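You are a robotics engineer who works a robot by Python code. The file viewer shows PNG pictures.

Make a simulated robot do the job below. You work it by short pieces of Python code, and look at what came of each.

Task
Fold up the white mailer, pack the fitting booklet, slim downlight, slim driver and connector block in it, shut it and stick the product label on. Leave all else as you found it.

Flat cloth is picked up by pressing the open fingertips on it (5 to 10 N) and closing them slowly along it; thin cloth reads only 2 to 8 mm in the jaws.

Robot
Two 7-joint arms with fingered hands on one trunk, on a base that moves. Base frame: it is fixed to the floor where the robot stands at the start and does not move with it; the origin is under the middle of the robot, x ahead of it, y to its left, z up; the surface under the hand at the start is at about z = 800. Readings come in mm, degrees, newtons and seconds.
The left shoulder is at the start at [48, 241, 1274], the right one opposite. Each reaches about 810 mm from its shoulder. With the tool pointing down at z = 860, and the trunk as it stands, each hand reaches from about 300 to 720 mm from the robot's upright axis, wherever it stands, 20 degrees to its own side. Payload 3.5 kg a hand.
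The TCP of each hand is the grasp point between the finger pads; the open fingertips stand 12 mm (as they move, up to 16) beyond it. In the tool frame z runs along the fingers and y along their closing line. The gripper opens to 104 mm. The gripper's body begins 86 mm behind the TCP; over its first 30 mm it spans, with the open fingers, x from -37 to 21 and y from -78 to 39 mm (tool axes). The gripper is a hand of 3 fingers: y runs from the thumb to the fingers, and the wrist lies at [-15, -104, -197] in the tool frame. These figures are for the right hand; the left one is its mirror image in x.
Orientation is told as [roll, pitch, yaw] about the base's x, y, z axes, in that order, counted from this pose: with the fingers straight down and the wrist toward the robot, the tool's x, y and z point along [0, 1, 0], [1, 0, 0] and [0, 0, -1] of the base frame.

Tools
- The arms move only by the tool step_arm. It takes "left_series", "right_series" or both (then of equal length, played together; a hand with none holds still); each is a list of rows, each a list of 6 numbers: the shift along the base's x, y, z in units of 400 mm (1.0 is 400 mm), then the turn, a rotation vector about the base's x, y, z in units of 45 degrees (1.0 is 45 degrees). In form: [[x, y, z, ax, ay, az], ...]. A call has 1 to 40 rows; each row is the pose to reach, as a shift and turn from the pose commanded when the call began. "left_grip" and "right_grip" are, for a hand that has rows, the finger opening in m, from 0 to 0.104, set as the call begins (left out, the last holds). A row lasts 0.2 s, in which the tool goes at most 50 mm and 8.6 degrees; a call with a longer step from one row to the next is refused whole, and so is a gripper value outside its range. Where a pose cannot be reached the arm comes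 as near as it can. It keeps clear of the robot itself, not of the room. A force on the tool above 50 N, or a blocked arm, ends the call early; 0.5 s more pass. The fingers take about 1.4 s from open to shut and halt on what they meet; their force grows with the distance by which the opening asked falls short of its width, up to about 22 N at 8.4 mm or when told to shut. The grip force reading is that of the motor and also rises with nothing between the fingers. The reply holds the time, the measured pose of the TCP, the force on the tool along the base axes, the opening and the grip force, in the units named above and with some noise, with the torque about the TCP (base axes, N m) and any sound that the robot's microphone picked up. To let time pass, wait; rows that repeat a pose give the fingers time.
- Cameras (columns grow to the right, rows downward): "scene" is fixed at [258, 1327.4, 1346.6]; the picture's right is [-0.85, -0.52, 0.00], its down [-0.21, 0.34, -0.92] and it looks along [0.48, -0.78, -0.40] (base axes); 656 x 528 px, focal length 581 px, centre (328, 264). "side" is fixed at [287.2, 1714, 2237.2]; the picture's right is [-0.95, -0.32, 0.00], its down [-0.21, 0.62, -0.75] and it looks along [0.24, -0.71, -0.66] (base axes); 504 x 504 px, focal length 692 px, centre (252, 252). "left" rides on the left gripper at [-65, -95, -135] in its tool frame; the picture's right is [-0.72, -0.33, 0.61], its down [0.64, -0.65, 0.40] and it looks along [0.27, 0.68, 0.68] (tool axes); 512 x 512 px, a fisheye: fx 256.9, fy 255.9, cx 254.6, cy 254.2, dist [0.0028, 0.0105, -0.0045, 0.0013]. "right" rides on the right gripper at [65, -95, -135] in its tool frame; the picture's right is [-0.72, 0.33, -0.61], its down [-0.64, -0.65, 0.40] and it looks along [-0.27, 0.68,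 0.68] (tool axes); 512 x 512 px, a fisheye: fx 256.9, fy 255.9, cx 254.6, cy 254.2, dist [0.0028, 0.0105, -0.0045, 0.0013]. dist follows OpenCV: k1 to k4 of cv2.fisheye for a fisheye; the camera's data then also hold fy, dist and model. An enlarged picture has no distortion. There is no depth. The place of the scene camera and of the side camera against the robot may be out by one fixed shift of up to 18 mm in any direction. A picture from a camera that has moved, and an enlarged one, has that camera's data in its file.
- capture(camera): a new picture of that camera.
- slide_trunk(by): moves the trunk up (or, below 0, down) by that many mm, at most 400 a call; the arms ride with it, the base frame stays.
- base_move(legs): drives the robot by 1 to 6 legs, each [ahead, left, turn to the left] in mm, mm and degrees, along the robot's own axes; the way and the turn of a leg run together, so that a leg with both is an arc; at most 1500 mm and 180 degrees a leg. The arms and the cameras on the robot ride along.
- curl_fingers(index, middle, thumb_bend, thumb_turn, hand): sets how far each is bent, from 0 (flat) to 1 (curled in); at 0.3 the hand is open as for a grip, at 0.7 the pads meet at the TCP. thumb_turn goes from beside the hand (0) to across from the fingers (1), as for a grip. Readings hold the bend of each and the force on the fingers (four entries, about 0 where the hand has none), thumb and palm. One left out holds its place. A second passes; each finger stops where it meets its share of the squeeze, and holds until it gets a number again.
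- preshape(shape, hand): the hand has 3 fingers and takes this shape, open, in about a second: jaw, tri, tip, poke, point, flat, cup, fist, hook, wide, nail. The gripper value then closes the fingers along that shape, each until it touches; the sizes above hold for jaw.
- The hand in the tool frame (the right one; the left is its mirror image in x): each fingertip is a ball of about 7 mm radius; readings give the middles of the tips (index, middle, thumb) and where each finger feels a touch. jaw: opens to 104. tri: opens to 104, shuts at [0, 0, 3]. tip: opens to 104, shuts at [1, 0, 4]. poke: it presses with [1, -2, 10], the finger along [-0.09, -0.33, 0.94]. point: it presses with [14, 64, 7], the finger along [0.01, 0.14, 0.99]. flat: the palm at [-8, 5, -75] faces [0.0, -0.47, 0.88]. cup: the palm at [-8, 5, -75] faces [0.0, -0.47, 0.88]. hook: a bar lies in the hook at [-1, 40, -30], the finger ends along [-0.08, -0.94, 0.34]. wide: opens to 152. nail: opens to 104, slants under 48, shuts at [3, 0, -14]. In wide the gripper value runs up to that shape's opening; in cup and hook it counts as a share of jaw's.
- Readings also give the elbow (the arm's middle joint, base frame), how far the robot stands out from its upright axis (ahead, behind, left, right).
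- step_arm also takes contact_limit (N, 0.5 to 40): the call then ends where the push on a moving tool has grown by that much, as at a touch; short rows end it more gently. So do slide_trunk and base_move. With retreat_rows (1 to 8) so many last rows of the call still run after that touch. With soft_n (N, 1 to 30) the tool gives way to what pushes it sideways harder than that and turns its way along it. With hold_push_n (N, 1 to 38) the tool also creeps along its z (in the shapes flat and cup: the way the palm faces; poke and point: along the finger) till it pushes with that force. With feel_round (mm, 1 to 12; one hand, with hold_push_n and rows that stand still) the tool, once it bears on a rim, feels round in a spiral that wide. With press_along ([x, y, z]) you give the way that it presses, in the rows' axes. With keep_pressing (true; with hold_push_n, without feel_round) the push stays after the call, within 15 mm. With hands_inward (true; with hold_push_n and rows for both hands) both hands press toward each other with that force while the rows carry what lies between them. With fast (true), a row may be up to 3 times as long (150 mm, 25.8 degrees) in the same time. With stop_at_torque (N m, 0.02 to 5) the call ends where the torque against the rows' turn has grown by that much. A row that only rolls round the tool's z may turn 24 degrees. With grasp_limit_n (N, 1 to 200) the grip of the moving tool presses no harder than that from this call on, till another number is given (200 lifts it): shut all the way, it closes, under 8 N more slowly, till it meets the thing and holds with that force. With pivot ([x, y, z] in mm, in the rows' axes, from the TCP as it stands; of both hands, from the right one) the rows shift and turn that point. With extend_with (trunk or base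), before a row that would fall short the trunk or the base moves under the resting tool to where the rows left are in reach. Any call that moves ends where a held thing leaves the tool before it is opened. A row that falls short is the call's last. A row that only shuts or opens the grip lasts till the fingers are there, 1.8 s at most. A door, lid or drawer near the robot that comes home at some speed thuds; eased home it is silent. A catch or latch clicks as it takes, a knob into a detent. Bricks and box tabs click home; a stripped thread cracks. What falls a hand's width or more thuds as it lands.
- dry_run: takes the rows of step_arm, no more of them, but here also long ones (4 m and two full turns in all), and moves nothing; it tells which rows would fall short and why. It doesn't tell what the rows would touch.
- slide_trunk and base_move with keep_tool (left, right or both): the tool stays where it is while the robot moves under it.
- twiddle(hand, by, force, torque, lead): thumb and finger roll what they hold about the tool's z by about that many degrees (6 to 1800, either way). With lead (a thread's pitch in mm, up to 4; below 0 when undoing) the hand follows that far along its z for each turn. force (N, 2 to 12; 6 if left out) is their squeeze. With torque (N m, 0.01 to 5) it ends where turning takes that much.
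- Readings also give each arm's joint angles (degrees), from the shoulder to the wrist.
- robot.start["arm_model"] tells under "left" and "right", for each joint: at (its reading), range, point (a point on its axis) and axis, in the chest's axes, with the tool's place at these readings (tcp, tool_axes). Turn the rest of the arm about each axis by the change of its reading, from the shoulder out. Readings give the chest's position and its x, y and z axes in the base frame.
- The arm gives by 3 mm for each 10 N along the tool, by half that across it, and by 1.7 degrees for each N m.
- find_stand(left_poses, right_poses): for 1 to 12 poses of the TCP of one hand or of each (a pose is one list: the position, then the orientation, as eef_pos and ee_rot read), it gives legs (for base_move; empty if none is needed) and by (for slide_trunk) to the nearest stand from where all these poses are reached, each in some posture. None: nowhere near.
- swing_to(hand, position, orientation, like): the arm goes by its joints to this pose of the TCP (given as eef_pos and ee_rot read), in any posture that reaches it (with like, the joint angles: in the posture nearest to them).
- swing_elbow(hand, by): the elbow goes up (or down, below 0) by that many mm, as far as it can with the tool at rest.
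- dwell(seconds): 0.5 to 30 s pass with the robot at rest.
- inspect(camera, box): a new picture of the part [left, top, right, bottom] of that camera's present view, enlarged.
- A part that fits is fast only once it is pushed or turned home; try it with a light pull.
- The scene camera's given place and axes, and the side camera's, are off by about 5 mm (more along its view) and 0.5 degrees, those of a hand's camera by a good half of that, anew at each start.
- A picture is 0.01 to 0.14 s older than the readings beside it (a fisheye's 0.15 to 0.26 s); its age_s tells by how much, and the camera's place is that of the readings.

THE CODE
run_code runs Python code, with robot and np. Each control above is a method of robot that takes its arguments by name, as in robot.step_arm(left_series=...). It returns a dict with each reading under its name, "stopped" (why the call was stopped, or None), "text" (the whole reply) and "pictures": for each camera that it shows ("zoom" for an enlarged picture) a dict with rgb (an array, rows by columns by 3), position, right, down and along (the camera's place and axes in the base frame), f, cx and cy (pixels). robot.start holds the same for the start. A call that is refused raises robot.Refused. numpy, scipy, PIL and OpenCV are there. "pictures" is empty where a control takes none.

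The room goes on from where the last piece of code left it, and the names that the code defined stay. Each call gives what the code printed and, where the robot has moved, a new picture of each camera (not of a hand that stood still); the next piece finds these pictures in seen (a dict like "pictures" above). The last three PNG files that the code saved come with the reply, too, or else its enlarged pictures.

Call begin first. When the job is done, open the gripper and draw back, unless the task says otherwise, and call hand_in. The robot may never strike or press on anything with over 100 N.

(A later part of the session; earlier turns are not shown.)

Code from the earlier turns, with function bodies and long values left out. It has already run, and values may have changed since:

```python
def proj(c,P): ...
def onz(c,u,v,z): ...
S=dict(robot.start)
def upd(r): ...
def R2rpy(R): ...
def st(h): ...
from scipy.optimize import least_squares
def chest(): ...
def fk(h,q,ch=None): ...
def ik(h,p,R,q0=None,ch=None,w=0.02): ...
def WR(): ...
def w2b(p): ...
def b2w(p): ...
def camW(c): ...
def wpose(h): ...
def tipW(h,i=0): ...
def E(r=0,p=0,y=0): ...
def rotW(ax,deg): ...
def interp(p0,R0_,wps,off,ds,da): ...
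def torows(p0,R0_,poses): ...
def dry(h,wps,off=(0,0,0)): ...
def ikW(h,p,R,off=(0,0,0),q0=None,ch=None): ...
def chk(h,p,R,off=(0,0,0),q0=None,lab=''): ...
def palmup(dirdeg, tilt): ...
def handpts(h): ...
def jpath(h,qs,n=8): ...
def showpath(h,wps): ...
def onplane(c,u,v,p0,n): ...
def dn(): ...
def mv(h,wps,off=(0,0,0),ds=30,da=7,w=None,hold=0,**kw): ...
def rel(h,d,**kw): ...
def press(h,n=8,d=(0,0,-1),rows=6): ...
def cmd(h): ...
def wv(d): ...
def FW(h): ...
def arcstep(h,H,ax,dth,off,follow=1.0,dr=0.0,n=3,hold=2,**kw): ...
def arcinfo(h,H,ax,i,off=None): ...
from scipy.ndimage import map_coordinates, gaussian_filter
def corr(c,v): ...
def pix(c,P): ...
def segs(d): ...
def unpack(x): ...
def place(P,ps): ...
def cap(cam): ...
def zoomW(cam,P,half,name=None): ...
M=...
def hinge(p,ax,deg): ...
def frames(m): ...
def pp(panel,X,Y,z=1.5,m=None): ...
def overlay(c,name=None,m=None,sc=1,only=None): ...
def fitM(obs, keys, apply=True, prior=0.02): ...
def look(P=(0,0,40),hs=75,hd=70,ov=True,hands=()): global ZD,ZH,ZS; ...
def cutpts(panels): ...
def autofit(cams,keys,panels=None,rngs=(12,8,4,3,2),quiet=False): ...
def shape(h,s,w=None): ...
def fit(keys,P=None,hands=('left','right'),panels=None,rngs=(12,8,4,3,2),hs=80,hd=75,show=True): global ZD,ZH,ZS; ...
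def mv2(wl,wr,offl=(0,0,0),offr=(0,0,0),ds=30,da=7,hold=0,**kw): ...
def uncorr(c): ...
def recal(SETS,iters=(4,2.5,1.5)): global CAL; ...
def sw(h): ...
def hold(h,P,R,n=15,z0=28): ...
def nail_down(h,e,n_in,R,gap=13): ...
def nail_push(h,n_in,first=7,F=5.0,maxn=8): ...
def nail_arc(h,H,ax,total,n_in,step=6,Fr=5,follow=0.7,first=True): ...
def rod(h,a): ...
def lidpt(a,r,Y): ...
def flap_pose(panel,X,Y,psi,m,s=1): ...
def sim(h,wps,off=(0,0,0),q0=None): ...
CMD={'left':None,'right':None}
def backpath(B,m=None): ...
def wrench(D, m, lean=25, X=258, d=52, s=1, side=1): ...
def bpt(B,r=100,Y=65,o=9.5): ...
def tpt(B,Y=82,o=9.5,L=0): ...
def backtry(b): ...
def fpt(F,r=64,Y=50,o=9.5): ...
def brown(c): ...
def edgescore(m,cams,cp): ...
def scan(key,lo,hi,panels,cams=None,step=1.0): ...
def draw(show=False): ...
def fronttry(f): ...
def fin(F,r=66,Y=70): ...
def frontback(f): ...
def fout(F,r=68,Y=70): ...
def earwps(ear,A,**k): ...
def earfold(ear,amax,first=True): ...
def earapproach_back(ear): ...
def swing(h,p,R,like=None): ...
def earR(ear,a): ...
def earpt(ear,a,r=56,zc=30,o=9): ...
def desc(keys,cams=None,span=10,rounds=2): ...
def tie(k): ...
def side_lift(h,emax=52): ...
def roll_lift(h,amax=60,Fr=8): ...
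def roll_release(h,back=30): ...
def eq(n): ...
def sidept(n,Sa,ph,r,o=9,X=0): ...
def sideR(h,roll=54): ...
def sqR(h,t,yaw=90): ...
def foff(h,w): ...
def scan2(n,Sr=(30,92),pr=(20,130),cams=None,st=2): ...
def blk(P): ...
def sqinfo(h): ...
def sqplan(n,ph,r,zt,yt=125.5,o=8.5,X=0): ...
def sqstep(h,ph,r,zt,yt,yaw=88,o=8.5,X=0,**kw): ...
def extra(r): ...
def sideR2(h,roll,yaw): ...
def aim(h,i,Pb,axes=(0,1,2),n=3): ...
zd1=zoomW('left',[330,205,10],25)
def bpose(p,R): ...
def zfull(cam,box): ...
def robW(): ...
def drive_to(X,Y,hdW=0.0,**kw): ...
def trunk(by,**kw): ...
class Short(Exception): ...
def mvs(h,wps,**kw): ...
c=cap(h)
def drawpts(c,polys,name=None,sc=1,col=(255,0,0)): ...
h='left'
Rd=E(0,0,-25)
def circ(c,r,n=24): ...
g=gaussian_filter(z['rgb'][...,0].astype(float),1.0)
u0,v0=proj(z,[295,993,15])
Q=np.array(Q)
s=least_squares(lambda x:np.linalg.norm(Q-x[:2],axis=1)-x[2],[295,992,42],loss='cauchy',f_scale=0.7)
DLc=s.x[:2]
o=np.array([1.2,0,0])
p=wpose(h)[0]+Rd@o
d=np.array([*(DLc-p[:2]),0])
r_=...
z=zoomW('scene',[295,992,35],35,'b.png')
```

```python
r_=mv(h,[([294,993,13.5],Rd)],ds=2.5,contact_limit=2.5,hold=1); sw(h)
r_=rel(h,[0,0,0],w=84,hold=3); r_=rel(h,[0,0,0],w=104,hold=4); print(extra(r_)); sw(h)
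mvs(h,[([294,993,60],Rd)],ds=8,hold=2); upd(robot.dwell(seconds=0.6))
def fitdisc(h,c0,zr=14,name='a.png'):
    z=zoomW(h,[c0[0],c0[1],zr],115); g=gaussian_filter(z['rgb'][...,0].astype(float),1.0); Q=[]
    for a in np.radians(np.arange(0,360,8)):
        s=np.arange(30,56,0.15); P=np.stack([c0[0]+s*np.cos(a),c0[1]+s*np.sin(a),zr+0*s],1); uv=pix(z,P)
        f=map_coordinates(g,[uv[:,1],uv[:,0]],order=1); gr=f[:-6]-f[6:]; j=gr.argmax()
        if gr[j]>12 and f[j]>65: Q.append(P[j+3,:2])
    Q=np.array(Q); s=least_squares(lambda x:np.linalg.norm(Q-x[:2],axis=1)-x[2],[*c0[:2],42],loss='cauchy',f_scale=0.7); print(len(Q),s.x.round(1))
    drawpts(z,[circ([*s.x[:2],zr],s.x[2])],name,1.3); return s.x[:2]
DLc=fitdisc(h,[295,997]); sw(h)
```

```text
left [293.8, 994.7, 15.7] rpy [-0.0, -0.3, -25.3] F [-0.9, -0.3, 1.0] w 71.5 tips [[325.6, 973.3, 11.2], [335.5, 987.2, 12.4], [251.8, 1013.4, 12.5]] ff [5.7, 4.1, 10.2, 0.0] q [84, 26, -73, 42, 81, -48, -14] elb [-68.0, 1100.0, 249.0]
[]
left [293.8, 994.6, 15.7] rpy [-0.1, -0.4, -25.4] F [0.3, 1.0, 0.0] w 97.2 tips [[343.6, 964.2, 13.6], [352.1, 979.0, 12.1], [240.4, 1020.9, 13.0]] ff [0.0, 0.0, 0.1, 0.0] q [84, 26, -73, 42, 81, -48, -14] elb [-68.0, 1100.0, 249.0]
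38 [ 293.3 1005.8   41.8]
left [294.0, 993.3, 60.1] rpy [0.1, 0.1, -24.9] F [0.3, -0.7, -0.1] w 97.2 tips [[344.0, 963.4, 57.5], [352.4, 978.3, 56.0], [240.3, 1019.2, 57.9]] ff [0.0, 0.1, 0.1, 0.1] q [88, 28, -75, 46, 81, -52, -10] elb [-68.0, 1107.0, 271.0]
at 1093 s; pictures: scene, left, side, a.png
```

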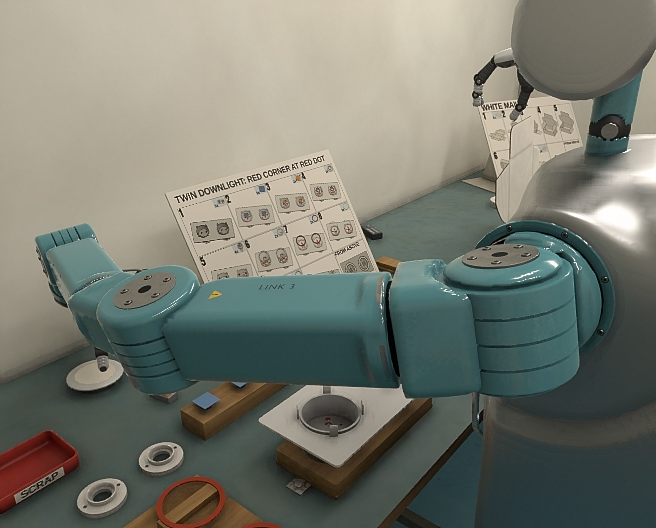

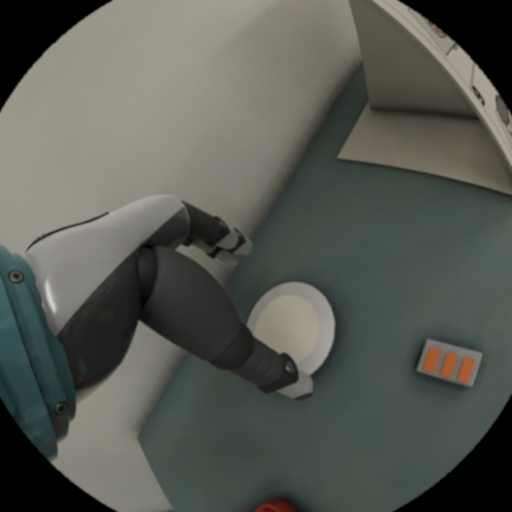

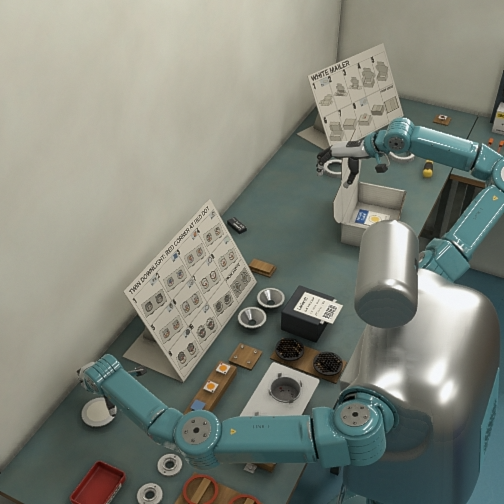

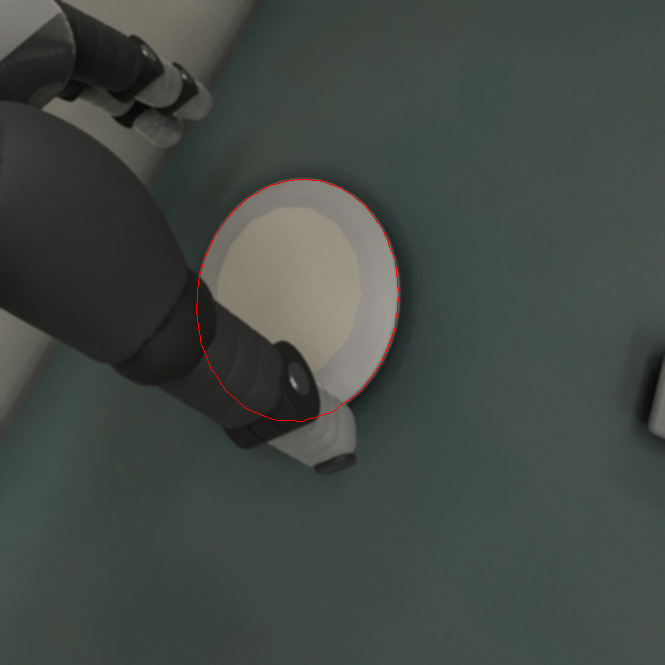

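```python
def settle(h,P,R,off=(0,0,0),tol=0.9,n=3):
    off=np.asarray(off,float)
    for k in range(n):
        p,Rm=wpose(h); d=np.asarray(P,float)-(p+Rm@off)
        if np.linalg.norm(d)<tol: break
        r=upd(robot.step_arm(**{h+'_series':[list(WR()@d/400)+[0,0,0]]*3})); CMD[h]=None
    p,Rm=wpose(h); print('settle err',(np.asarray(P,float)-(p+Rm@off)).round(1))
mvs(h,[([DLc[0],DLc[1],40],Rd)],off=o,ds=10,hold=2,w=104); settle(h,[DLc[0],DLc[1],40],Rd,o)
upd(robot.dwell(seconds=0.5)); DLc=fitdisc(h,DLc,name='b.png')
r_=mv(h,[([DLc[0],DLc[1],17.3],Rd)],off=o,ds=3,contact_limit=2,hold=1); settle(h,[DLc[0],DLc[1],17.3],Rd,o); sw(h)
if r_['stopped'] is None:
    r_=rel(h,[0,0,0],w=50,hold=10,grasp_limit_n=6); sw(h); print(S.get('left_touch'))
    r_=rel(h,[0,0,0],w=50,hold=4,grasp_limit_n=11); sw(h); print(S.get('left_touch'))
z=zoomW(h,[295,1005,15],130,'a.png')
```

```text
settle err [-0.5 -0.9  1.6]
34 [ 294.6 1005.6   42. ]
settle err [0.5 0.2 0.4]
left [293.6, 1004.2, 16.9] rpy [0.1, 0.1, -24.9] F [0.2, 0.2, 0.2] w 97.2 tips [[343.7, 974.4, 14.3], [352.1, 989.2, 12.8], [240.0, 1030.1, 14.7]] ff [0.0, 0.0, 0.0, 0.0] q [84, 26, -74, 41, 82, -48, -15] elb [-69.0, 1100.0, 253.0]
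left [293.6, 1004.1, 16.9] rpy [0.1, 0.2, -24.9] F [1.0, -0.3, 0.7] w 75.6 tips [[333.7, 979.6, 13.3], [340.6, 994.1, 12.3], [251.6, 1023.3, 13.6]] ff [4.4, 2.0, 6.0, 0.0] q [84, 26, -74, 41, 82, -48, -15] elb [-69.0, 1100.0, 253.0]
[[-4.9, 40.6, 3.8], [10.3, 41.9, 3.1], [0.8, -40.6, 5.7]]
left [293.4, 1003.9, 20.7] rpy [0.2, 0.3, -24.8] F [0.1, -0.7, 4.3] w 77.3 tips [[331.1, 980.4, 15.5], [339.8, 993.8, 17.0], [252.2, 1023.1, 17.8]] ff [6.5, 3.2, 9.0, 0.1] q [84, 26, -74, 41, 82, -48, -15] elb [-66.0, 1098.0, 253.0]
[[-4.8, 41.0, 4.2], [10.1, 40.9, 4.2], [0.2, -41.1, 7.1]]
at 1107 s; pictures: scene, left, side, b.png, a.png
```

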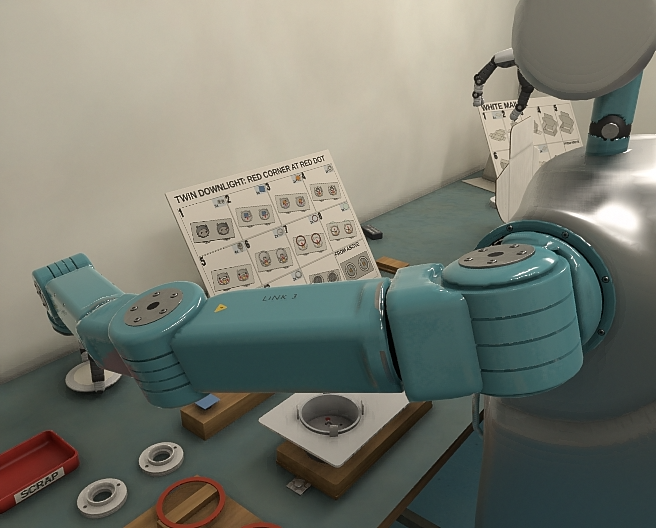

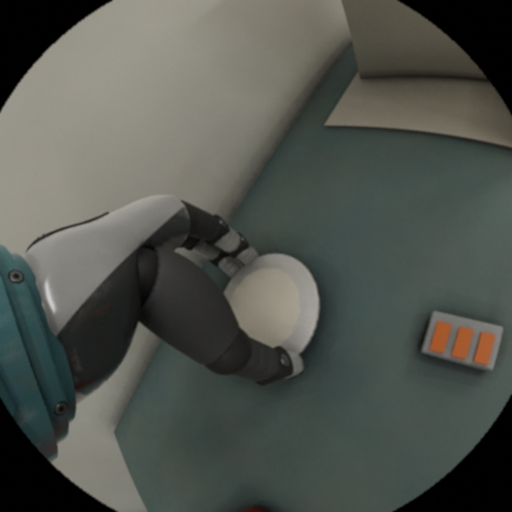

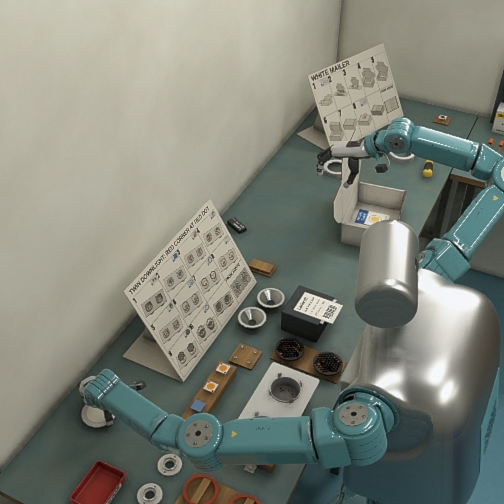

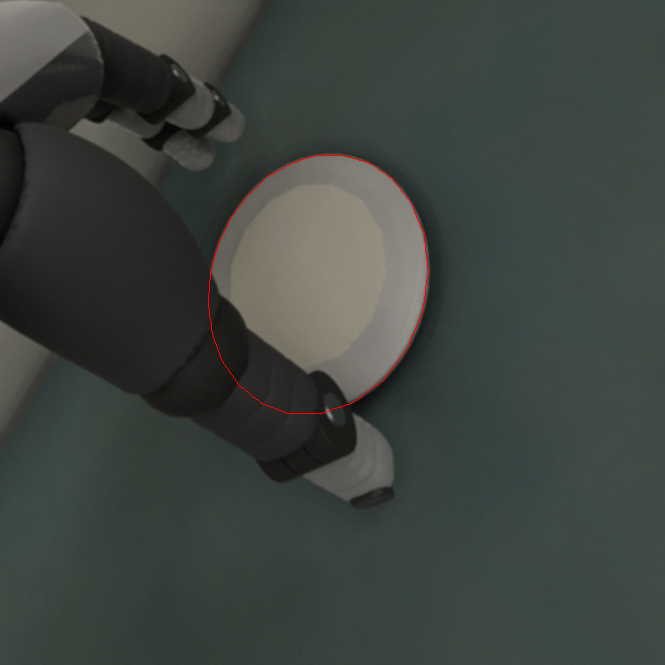

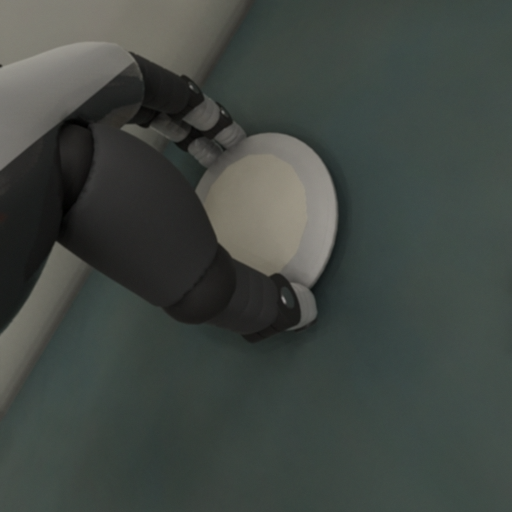

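```python
r_=rel(h,[0,0,0],w=92,hold=5); CMD[h]=None
Rd2=E(0,-2.5,-25)
r_=mv(h,[([DLc[0]-0.5,DLc[1],15.0],Rd2)],off=o,ds=3,hold=2); settle(h,[DLc[0]-0.5,DLc[1],15.0],Rd2,o); sw(h)
r_=rel(h,[0,0,0],w=50,hold=10,grasp_limit_n=6); sw(h); print(S.get('left_touch'))
r_=rel(h,[0,0,0],w=50,hold=4,grasp_limit_n=9); sw(h); print(S.get('left_touch'))
r_=rel(h,[0,0,22],ds=4,hold=5); sw(h); print(S.get('left_touch'))
upd(robot.dwell(seconds=2)); sw(h); print(S.get('left_touch'))
z=zoomW(h,[295,1005,35],130,'a.png'); z=zoomW('scene',[295,1005,35],35,'b.png')
```

```text
settle err [ 1.9  2.5 -0.5]
left [291.7, 1001.9, 15.5] rpy [-0.5, -2.3, -24.8] F [0.3, 0.1, -0.3] w 93.4 tips [[337.3, 974.2, 13.6], [344.8, 989.2, 14.2], [242.4, 1024.5, 10.0]] ff [0.1, 0.0, 0.0, 0.1] q [82, 28, -72, 45, 82, -46, -14] elb [-77.0, 1109.0, 243.0]
left [293.3, 1003.7, 13.6] rpy [-0.5, -2.3, -24.8] F [-0.4, 0.5, 0.3] w 79.8 tips [[332.4, 978.8, 11.9], [340.8, 993.6, 11.2], [250.1, 1023.6, 8.6]] ff [2.6, 2.6, 5.1, 0.0] q [82, 28, -72, 45, 82, -46, -14] elb [-77.0, 1109.0, 243.0]
[[-4.7, 40.9, 3.7], [10.1, 41.9, 3.1], [1.3, -40.8, 1.7]]
left [293.3, 1003.7, 13.7] rpy [-0.5, -2.3, -24.8] F [-0.1, 0.4, 0.4] w 78.5 tips [[332.5, 977.9, 11.0], [340.8, 993.6, 11.3], [251.7, 1023.8, 8.3]] ff [4.3, 3.5, 7.8, 0.1] q [82, 28, -72, 45, 82, -45, -14] elb [-77.0, 1109.0, 243.0]
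[[-4.2, 40.4, 3.3], [10.5, 41.8, 3.5], [1.0, -41.2, 1.1]]
left [294.7, 1004.0, 37.1] rpy [-0.5, -2.3, -24.8] F [1.1, -0.3, -1.5] w 78.5 tips [[333.8, 978.2, 34.4], [342.2, 993.9, 34.7], [253.1, 1024.1, 31.7]] ff [4.4, 3.4, 7.7, 0.1] q [84, 29, -72, 47, 81, -48, -12] elb [-77.0, 1115.0, 256.0]
[[-4.6, 40.6, 4.0], [11.6, 41.4, 2.8], [1.2, -41.3, 0.8]]
left [294.7, 1004.0, 37.0] rpy [-0.5, -2.3, -24.8] F [1.0, -0.4, -1.5] w 78.6 tips [[333.1, 979.8, 35.3], [341.6, 994.2, 34.4], [252.8, 1024.0, 32.2]] ff [4.1, 3.8, 7.7, 0.0] q [84, 29, -72, 47, 81, -48, -12] elb [-77.0, 1115.0, 256.0]
[[-4.1, 41.0, 4.3], [10.4, 40.7, 2.3], [1.1, -41.6, 0.9]]
at 1121 s; pictures: scene, left, side, a.png, b.png
```

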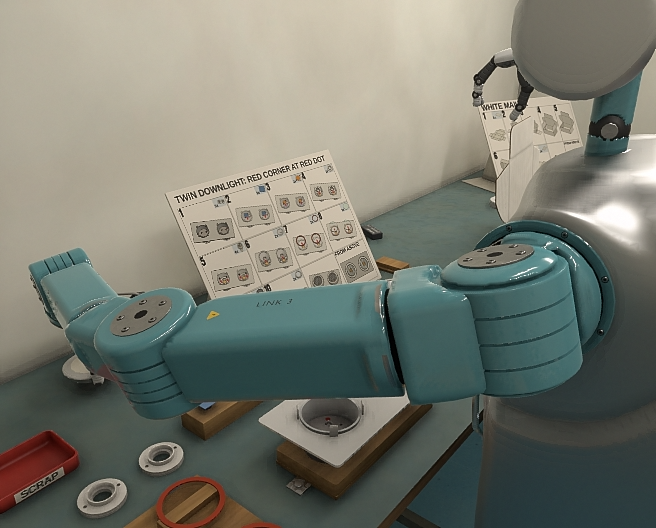

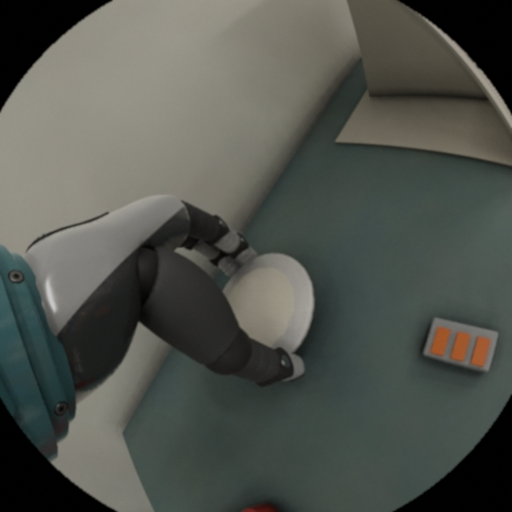

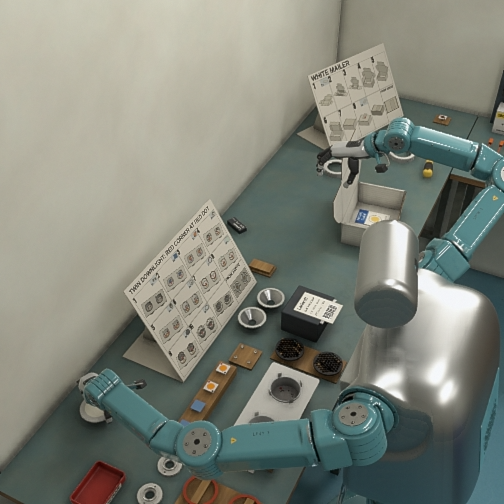

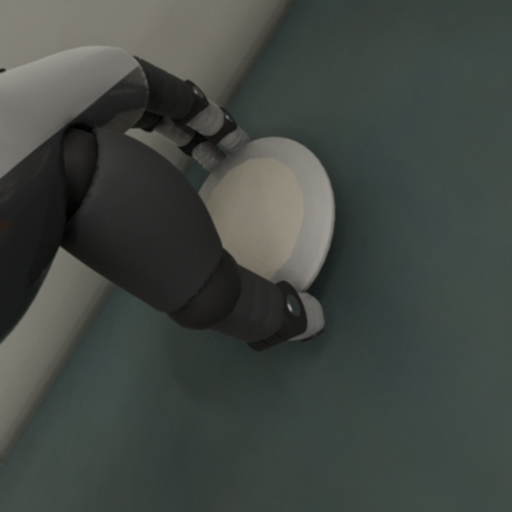

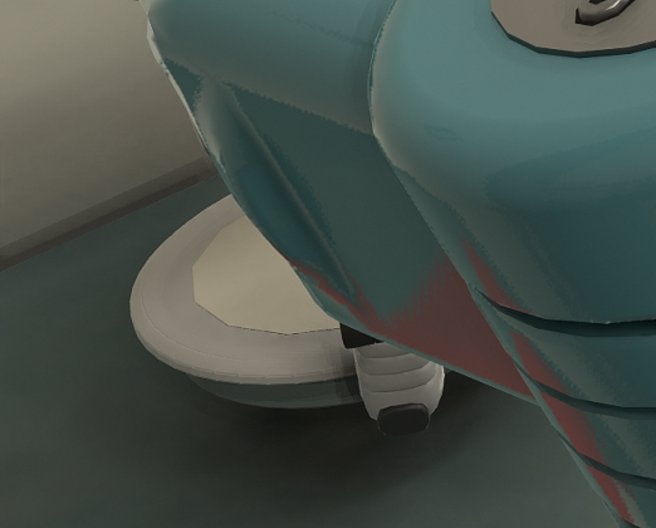

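```python
mvs(h,[([280,1003,110],Rd2),([70,1000,170],E(0,-2.5,-30))],ds=14,hold=2); sw(h); print(S.get('left_touch'))
drive_to(-520,750); drive_to(-520,130); sw(h); print(S.get('left_touch')); sw('right')
```

```text
left [71.7, 1000.3, 168.8] rpy [0.5, -2.5, -29.9] F [-0.2, 0.1, -0.5] w 78.6 tips [[107.9, 972.9, 167.1], [117.6, 986.6, 166.5], [31.8, 1024.0, 163.9]] ff [3.9, 3.7, 7.6, 0.1] q [90, 70, -70, 121, 76, -63, 24] elb [-213.0, 1266.0, 310.0]
[[-4.0, 41.1, 4.8], [10.5, 41.6, 2.4], [0.6, -40.7, 0.4]]
stop None [] (array([-523.18754285,  753.96055932]), -0.09999999999999964) chest [-453.  752.  331.]
stop None [] (array([-521.53995731,  123.17919033]), 0.0) chest [-450.  119.  331.]
left [-15.0, 367.2, 168.0] rpy [0.4, -2.3, -30.2] F [1.3, 0.9, -1.0] w 78.2 tips [[22.1, 339.1, 165.0], [31.4, 353.5, 165.6], [-54.6, 391.2, 162.6]] ff [3.9, 3.6, 7.6, 0.0] q [90, 70, -70, 121, 76, -63, 24] elb [-299.0, 631.0, 313.0]
[[-5.0, 40.9, 4.3], [10.9, 41.8, 3.6], [1.2, -41.4, 1.4]]
right [-105.5, -336.3, 369.3] rpy [-0.0, -15.1, 0.8] F [0.7, -1.0, -0.5] w 59.1 tips [[-69.0, -329.6, 374.3], [-68.6, -347.6, 374.9], [-140.9, -337.2, 356.7]] ff [0.1, 0.1, 0.0, 0.0] q [53, 129, -24, 117, 120, -46, 8] elb [-532.0, -362.0, 480.0]
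at 1130 s; pictures: scene, right, left, side
```

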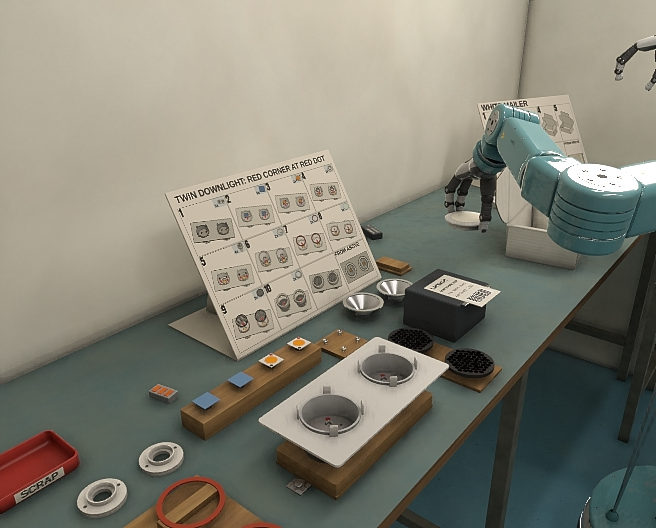

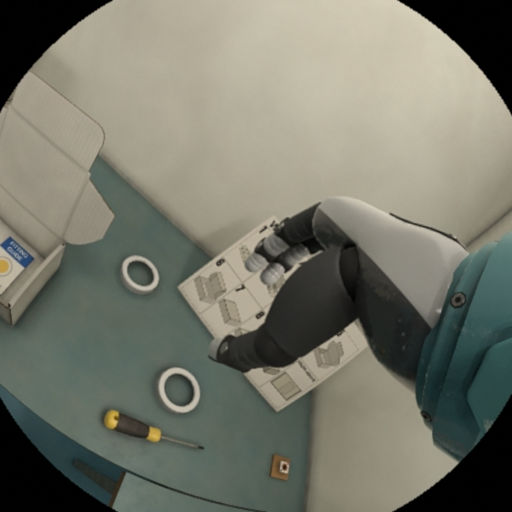

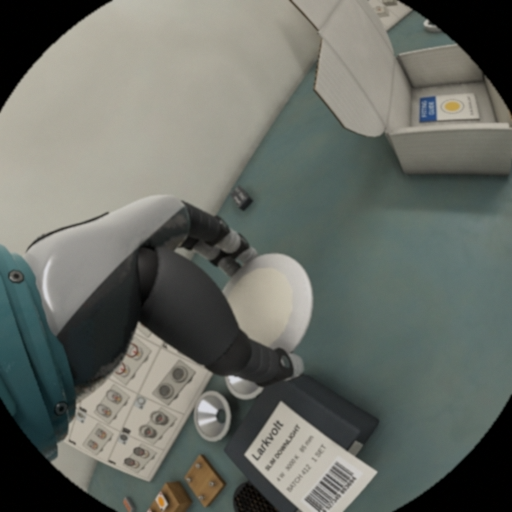

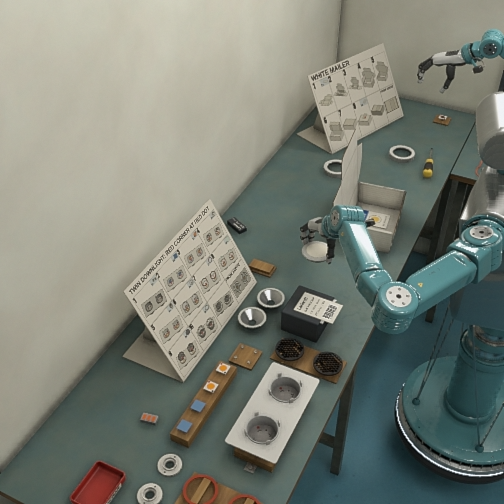

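```python
Rq=E(0,-2.5,-27+M['yaw'])
wps=[(pp('floor',-20,250,150),E(0,-2.5,-28)),(pp('floor',-12,46,140),Rq)]
sim(h,wps+[(pp('floor',-5,44,18),Rq)])
mvs(h,wps,ds=14,hold=2); sw(h); print(S.get('left_touch'))
c=cap(h); overlay(c,'a.png',sc=1.5)
z=zoomW('side',pp('floor',0,0,20),45); overlay(z,'b.png')
z2=zoomW(h,pp('floor',0,-33,7),70,'c.png')
```

```text
[-114.  239.  150.] [ -0.  -2. -28.] err 3.7 1.5 q [ 90.  51. -73. 143.  59. -82.  62.] elb [-223.  578.  294.] wr [-198.  304.  345.]
[-82.  38. 140.] [ -0.  -2. -20.] err 0.0 0.0 q [ 93.   6. -82. 114.  46. -95.  81.] elb [-130.  362.  288.] wr [-183.   91.  333.]
[-75.  37.  18.] [ -0.  -2. -20.] err 0.0 0.0 q [ 82.   7. -95. 108.  30. -84.  84.] elb [-145.  368.  225.] wr [-176.   90.  211.]
  >> left hand out of reach, approached as far as the arm can: row 12 (row 12: joint 4 at its end (1 is at the shoulder); short by 11.0 mm and 0.0 degrees)
Traceback (most recent call last):
  File "code156", line 4, in <module>
    mvs(h,wps,ds=14,hold=2); sw(h); print(S.get('left_touch'))
    ~~~^^^^^^^^^^^^^^^^^^^^
  File "code138", line 4, in mvs
    if r['stopped'] or 'short by' in r['text']: raise Short(str(r['stopped']))
                                                ^^^^^^^^^^^^^^^^^^^^^^^^^^^^^^
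Short: None
at 1133 s; pictures: scene, left, side
```

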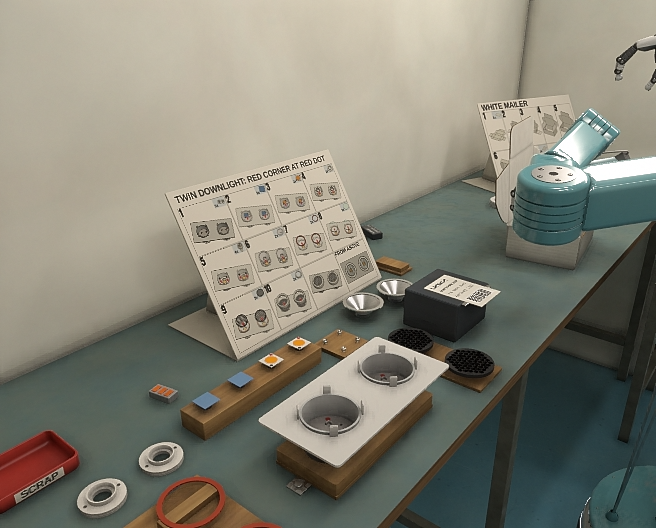

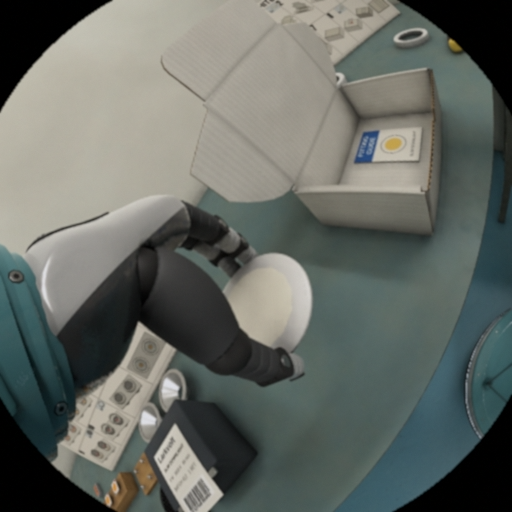

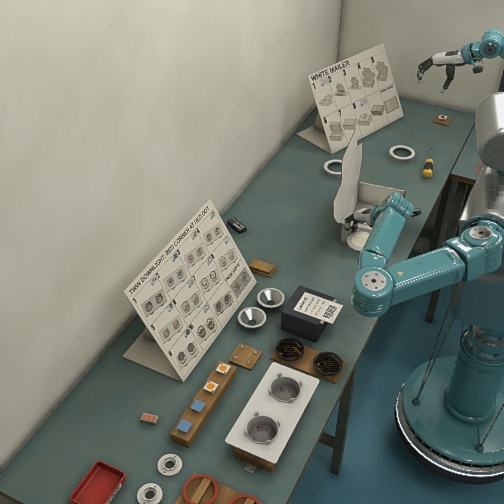

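```python
sw(h)
mvs(h,[([-95,170,140],E(0,-2.5,-26)),(pp('floor',-12,46,135),Rq)],ds=14,hold=2); sw(h); print(S.get('left_touch'))
upd(robot.dwell(seconds=0.5)); c=cap(h); overlay(c,'a.png',sc=1.5)
z=zoomW('side',pp('floor',0,0,20),45); overlay(z,'b.png')
z2=zoomW(h,pp('floor',0,-33,7),70,'c.png')
```

```text
left [-106.8, 248.8, 150.1] rpy [-0.0, -2.4, -28.5] F [-0.2, 0.2, -0.2] w 78.1 tips [[-69.6, 221.6, 147.9], [-60.0, 236.5, 147.7], [-147.8, 271.7, 145.3]] ff [4.3, 3.5, 7.5, 0.1] q [90, 54, -74, 144, 58, -79, 60] elb [-234.0, 589.0, 296.0]
left [-81.2, 39.1, 134.8] rpy [-0.1, -2.8, -20.2] F [0.1, 0.6, -0.7] w 80.0 tips [[-40.5, 17.5, 132.9], [-33.2, 33.7, 132.7], [-123.8, 55.0, 129.8]] ff [4.6, 3.7, 7.9, 0.0] q [92, 6, -82, 114, 44, -96, 81] elb [-133.0, 363.0, 283.0]
[[-5.4, 40.9, 4.1], [9.2, 42.8, 4.4], [0.2, -41.3, 0.2]]
at 1138 s; pictures: scene, left, side, a.png, b.png, c.png
```

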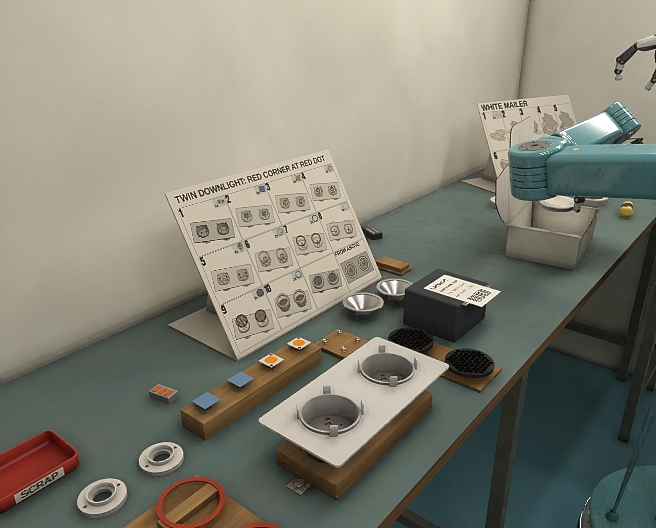

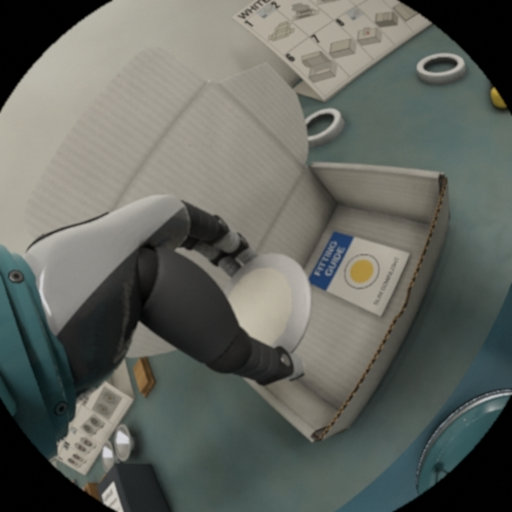

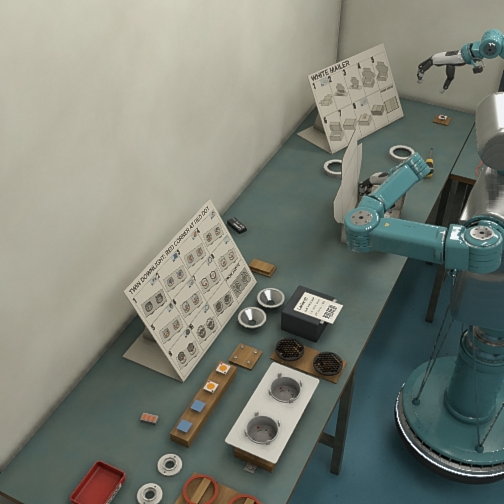

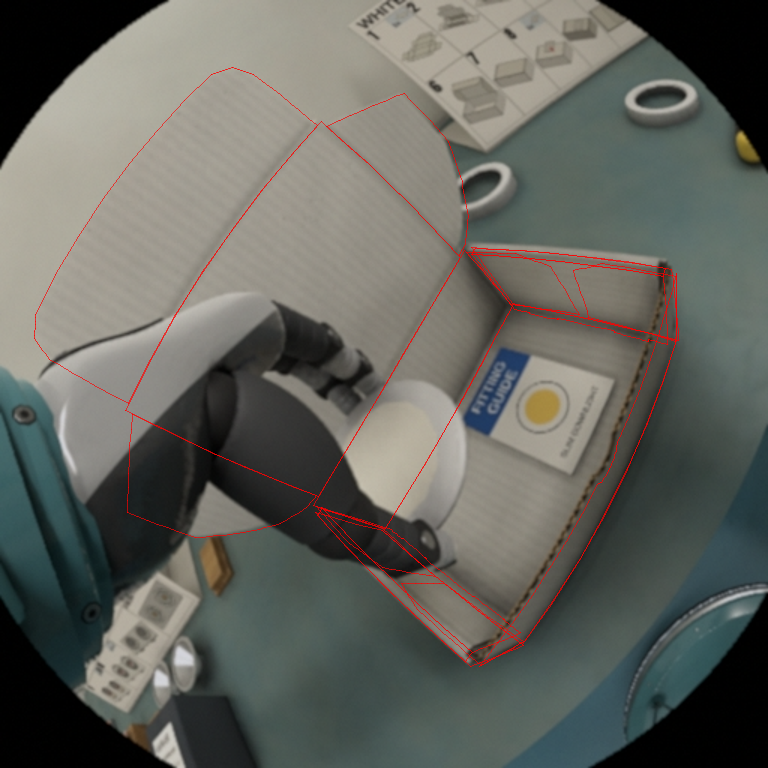

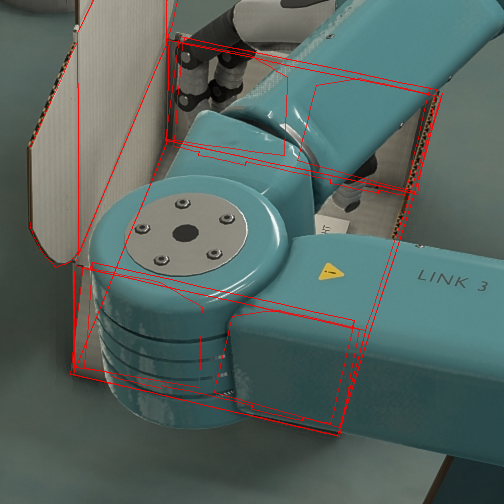

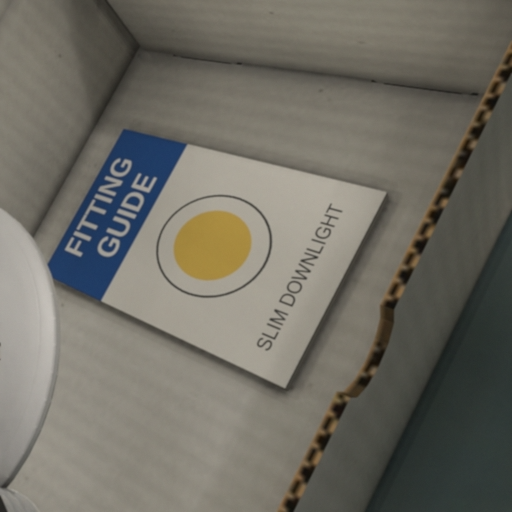

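```python
print([blk(onz(z2,u,v,7)).round(0).tolist() for u,v in[(124,129),(387,192),(286,387)]], blk(onz(z2,139,47,3)).round(0))
mvs(h,[(pp('floor',-8,44,40),Rq)],ds=10); sw(h)
r_=mv(h,[(pp('floor',-8,44,8),Rq)],ds=2.5,contact_limit=2.5); sw(h); print(S.get('left_touch'))
r_=rel(h,[0,0,0.5],w=94,hold=5,grasp_limit_n=200); print(extra(r_)); sw(h)
mvs(h,[(pp('floor',-9,44,135),Rq)],ds=12,hold=2); sw(h)
upd(robot.dwell(seconds=0.5)); z2=zoomW(h,pp('floor',0,10,7),110,'c.png')
```

```text
[[60.0, -69.0, 7.0], [-43.0, -70.0, 7.0], [-44.0, 3.0, 7.0]] [  79. -112.    3.]
left [-77.2, 35.7, 40.8] rpy [-0.2, -2.8, -20.2] F [-1.0, 0.4, -0.8] w 80.0 tips [[-36.5, 14.1, 38.9], [-29.2, 30.3, 38.7], [-119.8, 51.6, 35.8]] ff [4.4, 3.8, 7.9, 0.1] q [83, 7, -92, 110, 32, -87, 84] elb [-142.0, 370.0, 230.0]
STOP: stopped in row 12 (left hand): the force on the tool changed by as much as was asked; the commanded pose now l
left [-78.1, 35.8, 17.2] rpy [-0.1, -2.8, -20.2] F [0.7, -0.5, 1.0] w 80.0 tips [[-37.4, 14.2, 15.3], [-30.1, 30.4, 15.1], [-120.7, 51.7, 12.2]] ff [4.4, 3.9, 7.7, 0.1] q [81, 7, -95, 108, 29, -85, 84] elb [-146.0, 367.0, 221.0]
[[-5.7, 40.6, 4.2], [9.2, 42.3, 4.2], [0.5, -40.8, 0.9]]
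[]
left [-77.5, 35.7, 16.4] rpy [-0.1, -2.8, -20.2] F [0.3, 0.2, -0.5] w 93.4 tips [[-29.1, 11.3, 16.2], [-23.2, 27.4, 14.9], [-128.5, 54.0, 10.7]] ff [0.1, 0.1, 0.0, 0.0] q [81, 7, -95, 108, 29, -85, 84] elb [-149.0, 368.0, 220.0]
left [-78.9, 37.9, 134.8] rpy [0.1, -2.3, -20.1] F [-0.1, -0.5, 0.7] w 94.4 tips [[-30.5, 13.6, 134.2], [-24.6, 29.8, 132.9], [-130.3, 56.0, 129.8]] ff [0.0, 0.0, 0.0, 0.0] q [92, 5, -82, 113, 44, -96, 80] elb [-131.0, 361.0, 282.0]
at 1148 s; pictures: scene, left, side, c.png
```

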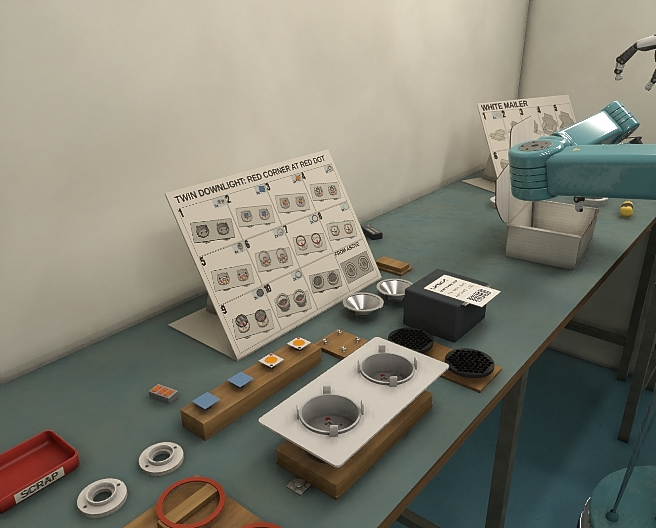

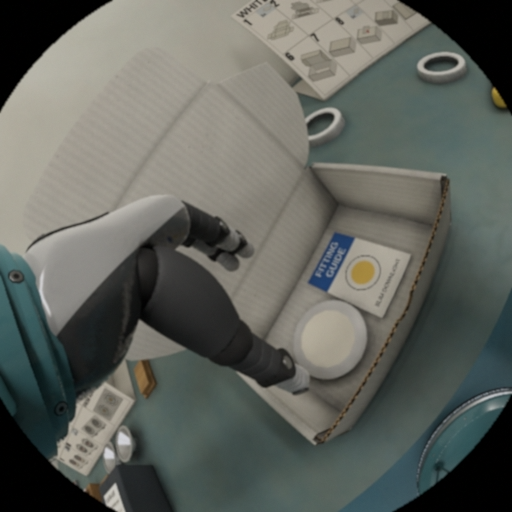

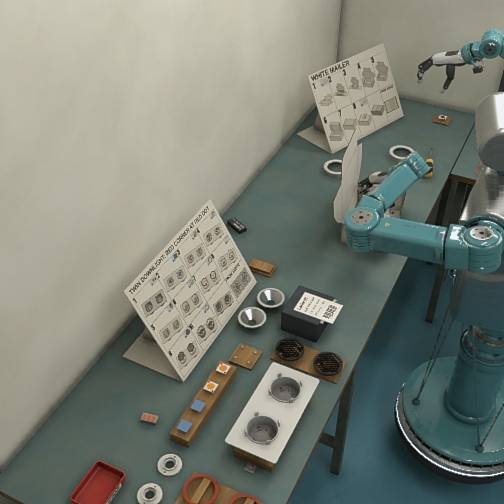

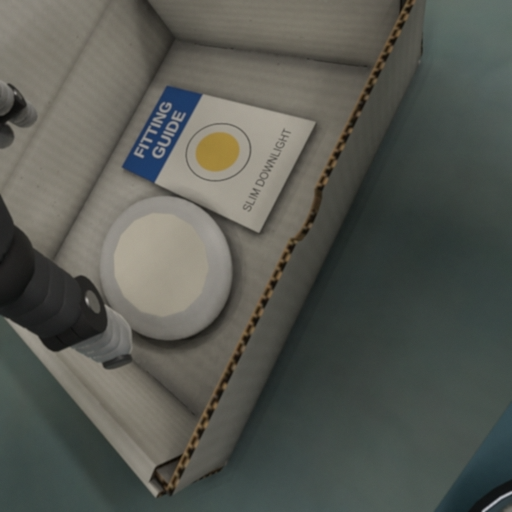

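```python
mvs(h,[([-92,150,150],E(0,-2,-45)),([-80,265,165],E(0,0,-65)),([20,310,170],E(0,0,-80))],w=50); sw(h)
def leanR(yaw,lean):   # lean about the closing axis, wrist toward the robot
    Rv=E(0,0,yaw); return rotW(Rv[:,1],-lean if yaw>0 else lean)@Rv
Rdr=leanR(-97,18); print(R2rpy(Rdr),Rdr@[15,-104,-197])
print(robot.find_stand(left_poses=[bpose([326,199,12],Rdr),bpose([310,215,70],Rdr)])['text'])
z=zoomW(h,[340,200,10],45,'a.png'); print('wall',onz(zd1,60,330,0),onz(zd1,330,35,0))
```

```text
left [20.8, 310.8, 171.0] rpy [0.0, 0.0, -80.0] F [1.0, 0.2, -0.1] w 49.2 tips [[20.5, 278.2, 166.9], [38.0, 280.9, 166.6], [14.9, 343.4, 167.9]] ff [0.0, 0.0, 0.0, 0.0] q [91, 48, -67, 90, 106, -76, -40] elb [-209.0, 566.0, 298.0]
[ 18.   0. -97.] [-33.58866083 108.90519082 191.99338863]
legs: [[150.0, 0.0, 0.0], [0.0, 0.0, -30.0]]
by: 0.0
wall [406.42143563 250.34090474   0.        ] [402.06641153 137.37450394   0.        ]
at 1151 s; pictures: scene, left, side, a.png
```

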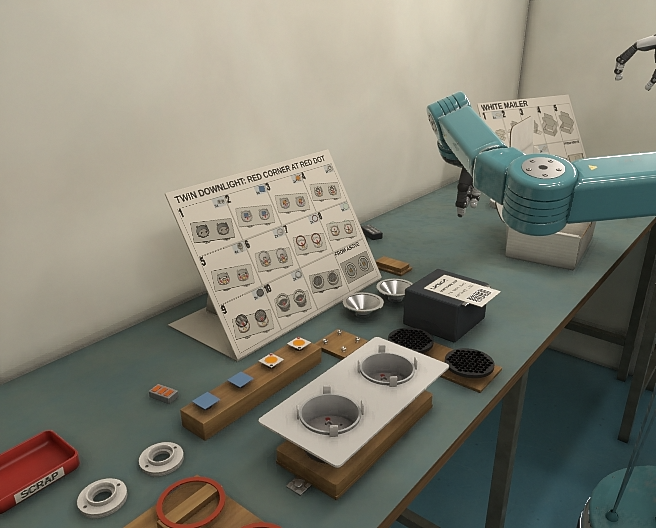

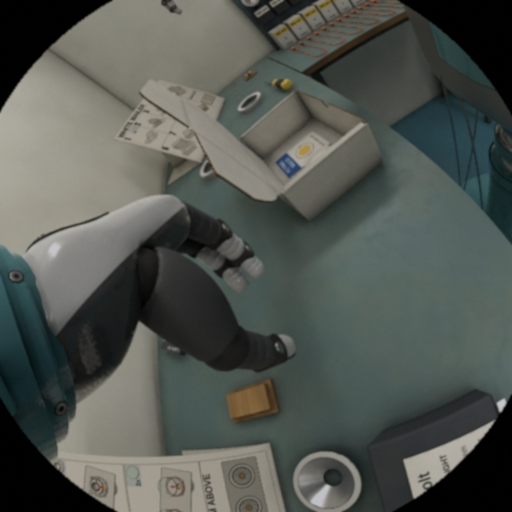

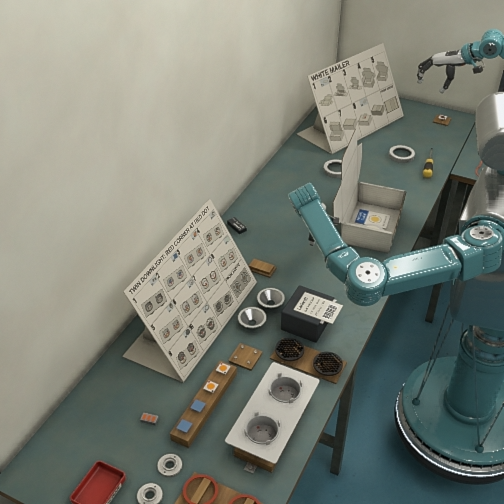

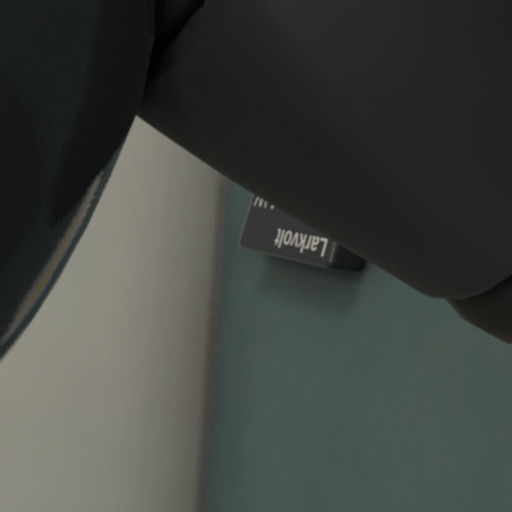

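```python
mvs(h,[([110,300,170],leanR(-85,12))]); sw(h)
drive_to(-430,125,-28,keep_tool='left'); sw('left'); sw('right')
sim(h,[([220,250,120],Rdr),([315,205,70],Rdr),([326,199,12],Rdr)])
```

```text
left [110.9, 301.6, 169.0] rpy [11.9, 0.1, -84.6] F [0.8, 0.6, 0.5] w 49.2 tips [[108.9, 269.2, 163.7], [126.2, 270.5, 167.1], [108.2, 334.7, 166.0]] ff [0.0, 0.1, 0.0, 0.0] q [92, 36, -66, 70, 100, -74, -58] elb [-171.0, 513.0, 302.0]
stop None [] (array([-429.50832892,  106.75118448]), -27.6) chest [-371.   75.  335.]
left [106.2, 303.0, 169.8] rpy [12.3, 0.1, -84.8] F [-0.4, 0.5, -0.4] w 49.2 tips [[104.1, 270.7, 164.5], [121.4, 271.9, 167.9], [103.6, 336.2, 166.8]] ff [0.0, 0.1, 0.0, 0.0] q [84, 107, -70, 120, 116, -57, -53] elb [-156.0, 571.0, 359.0]
right [-274.2, -487.3, 370.5] rpy [-0.3, -15.2, -26.4] F [0.1, 0.3, 1.0] w 59.1 tips [[-238.8, -498.0, 375.5], [-246.6, -514.2, 376.2], [-306.2, -471.9, 357.9]] ff [0.1, 0.0, 0.0, 0.0] q [53, 129, -24, 117, 119, -45, 9] elb [-665.0, -316.0, 484.0]
[220 250 120] [ 18.   0. -97.] err 0.0 0.0 q [ 81.  83. -72.  94. 114. -57. -72.] elb [-48. 512. 318.] wr [186. 359. 312.]
[315 205  70] [ 18.   0. -97.] err 0.0 0.0 q [ 82.  59. -72.  61. 114. -61. -85.] elb [ 22. 419. 283.] wr [281. 314. 262.]
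[326 199  12] [ 18.   0. -97.] err 0.0 0.0 q [ 77.  53. -72.  50. 116. -58. -94.] elb [ 30. 390. 257.] wr [292. 308. 204.]
at 1157 s; pictures: scene, right, left, side
```

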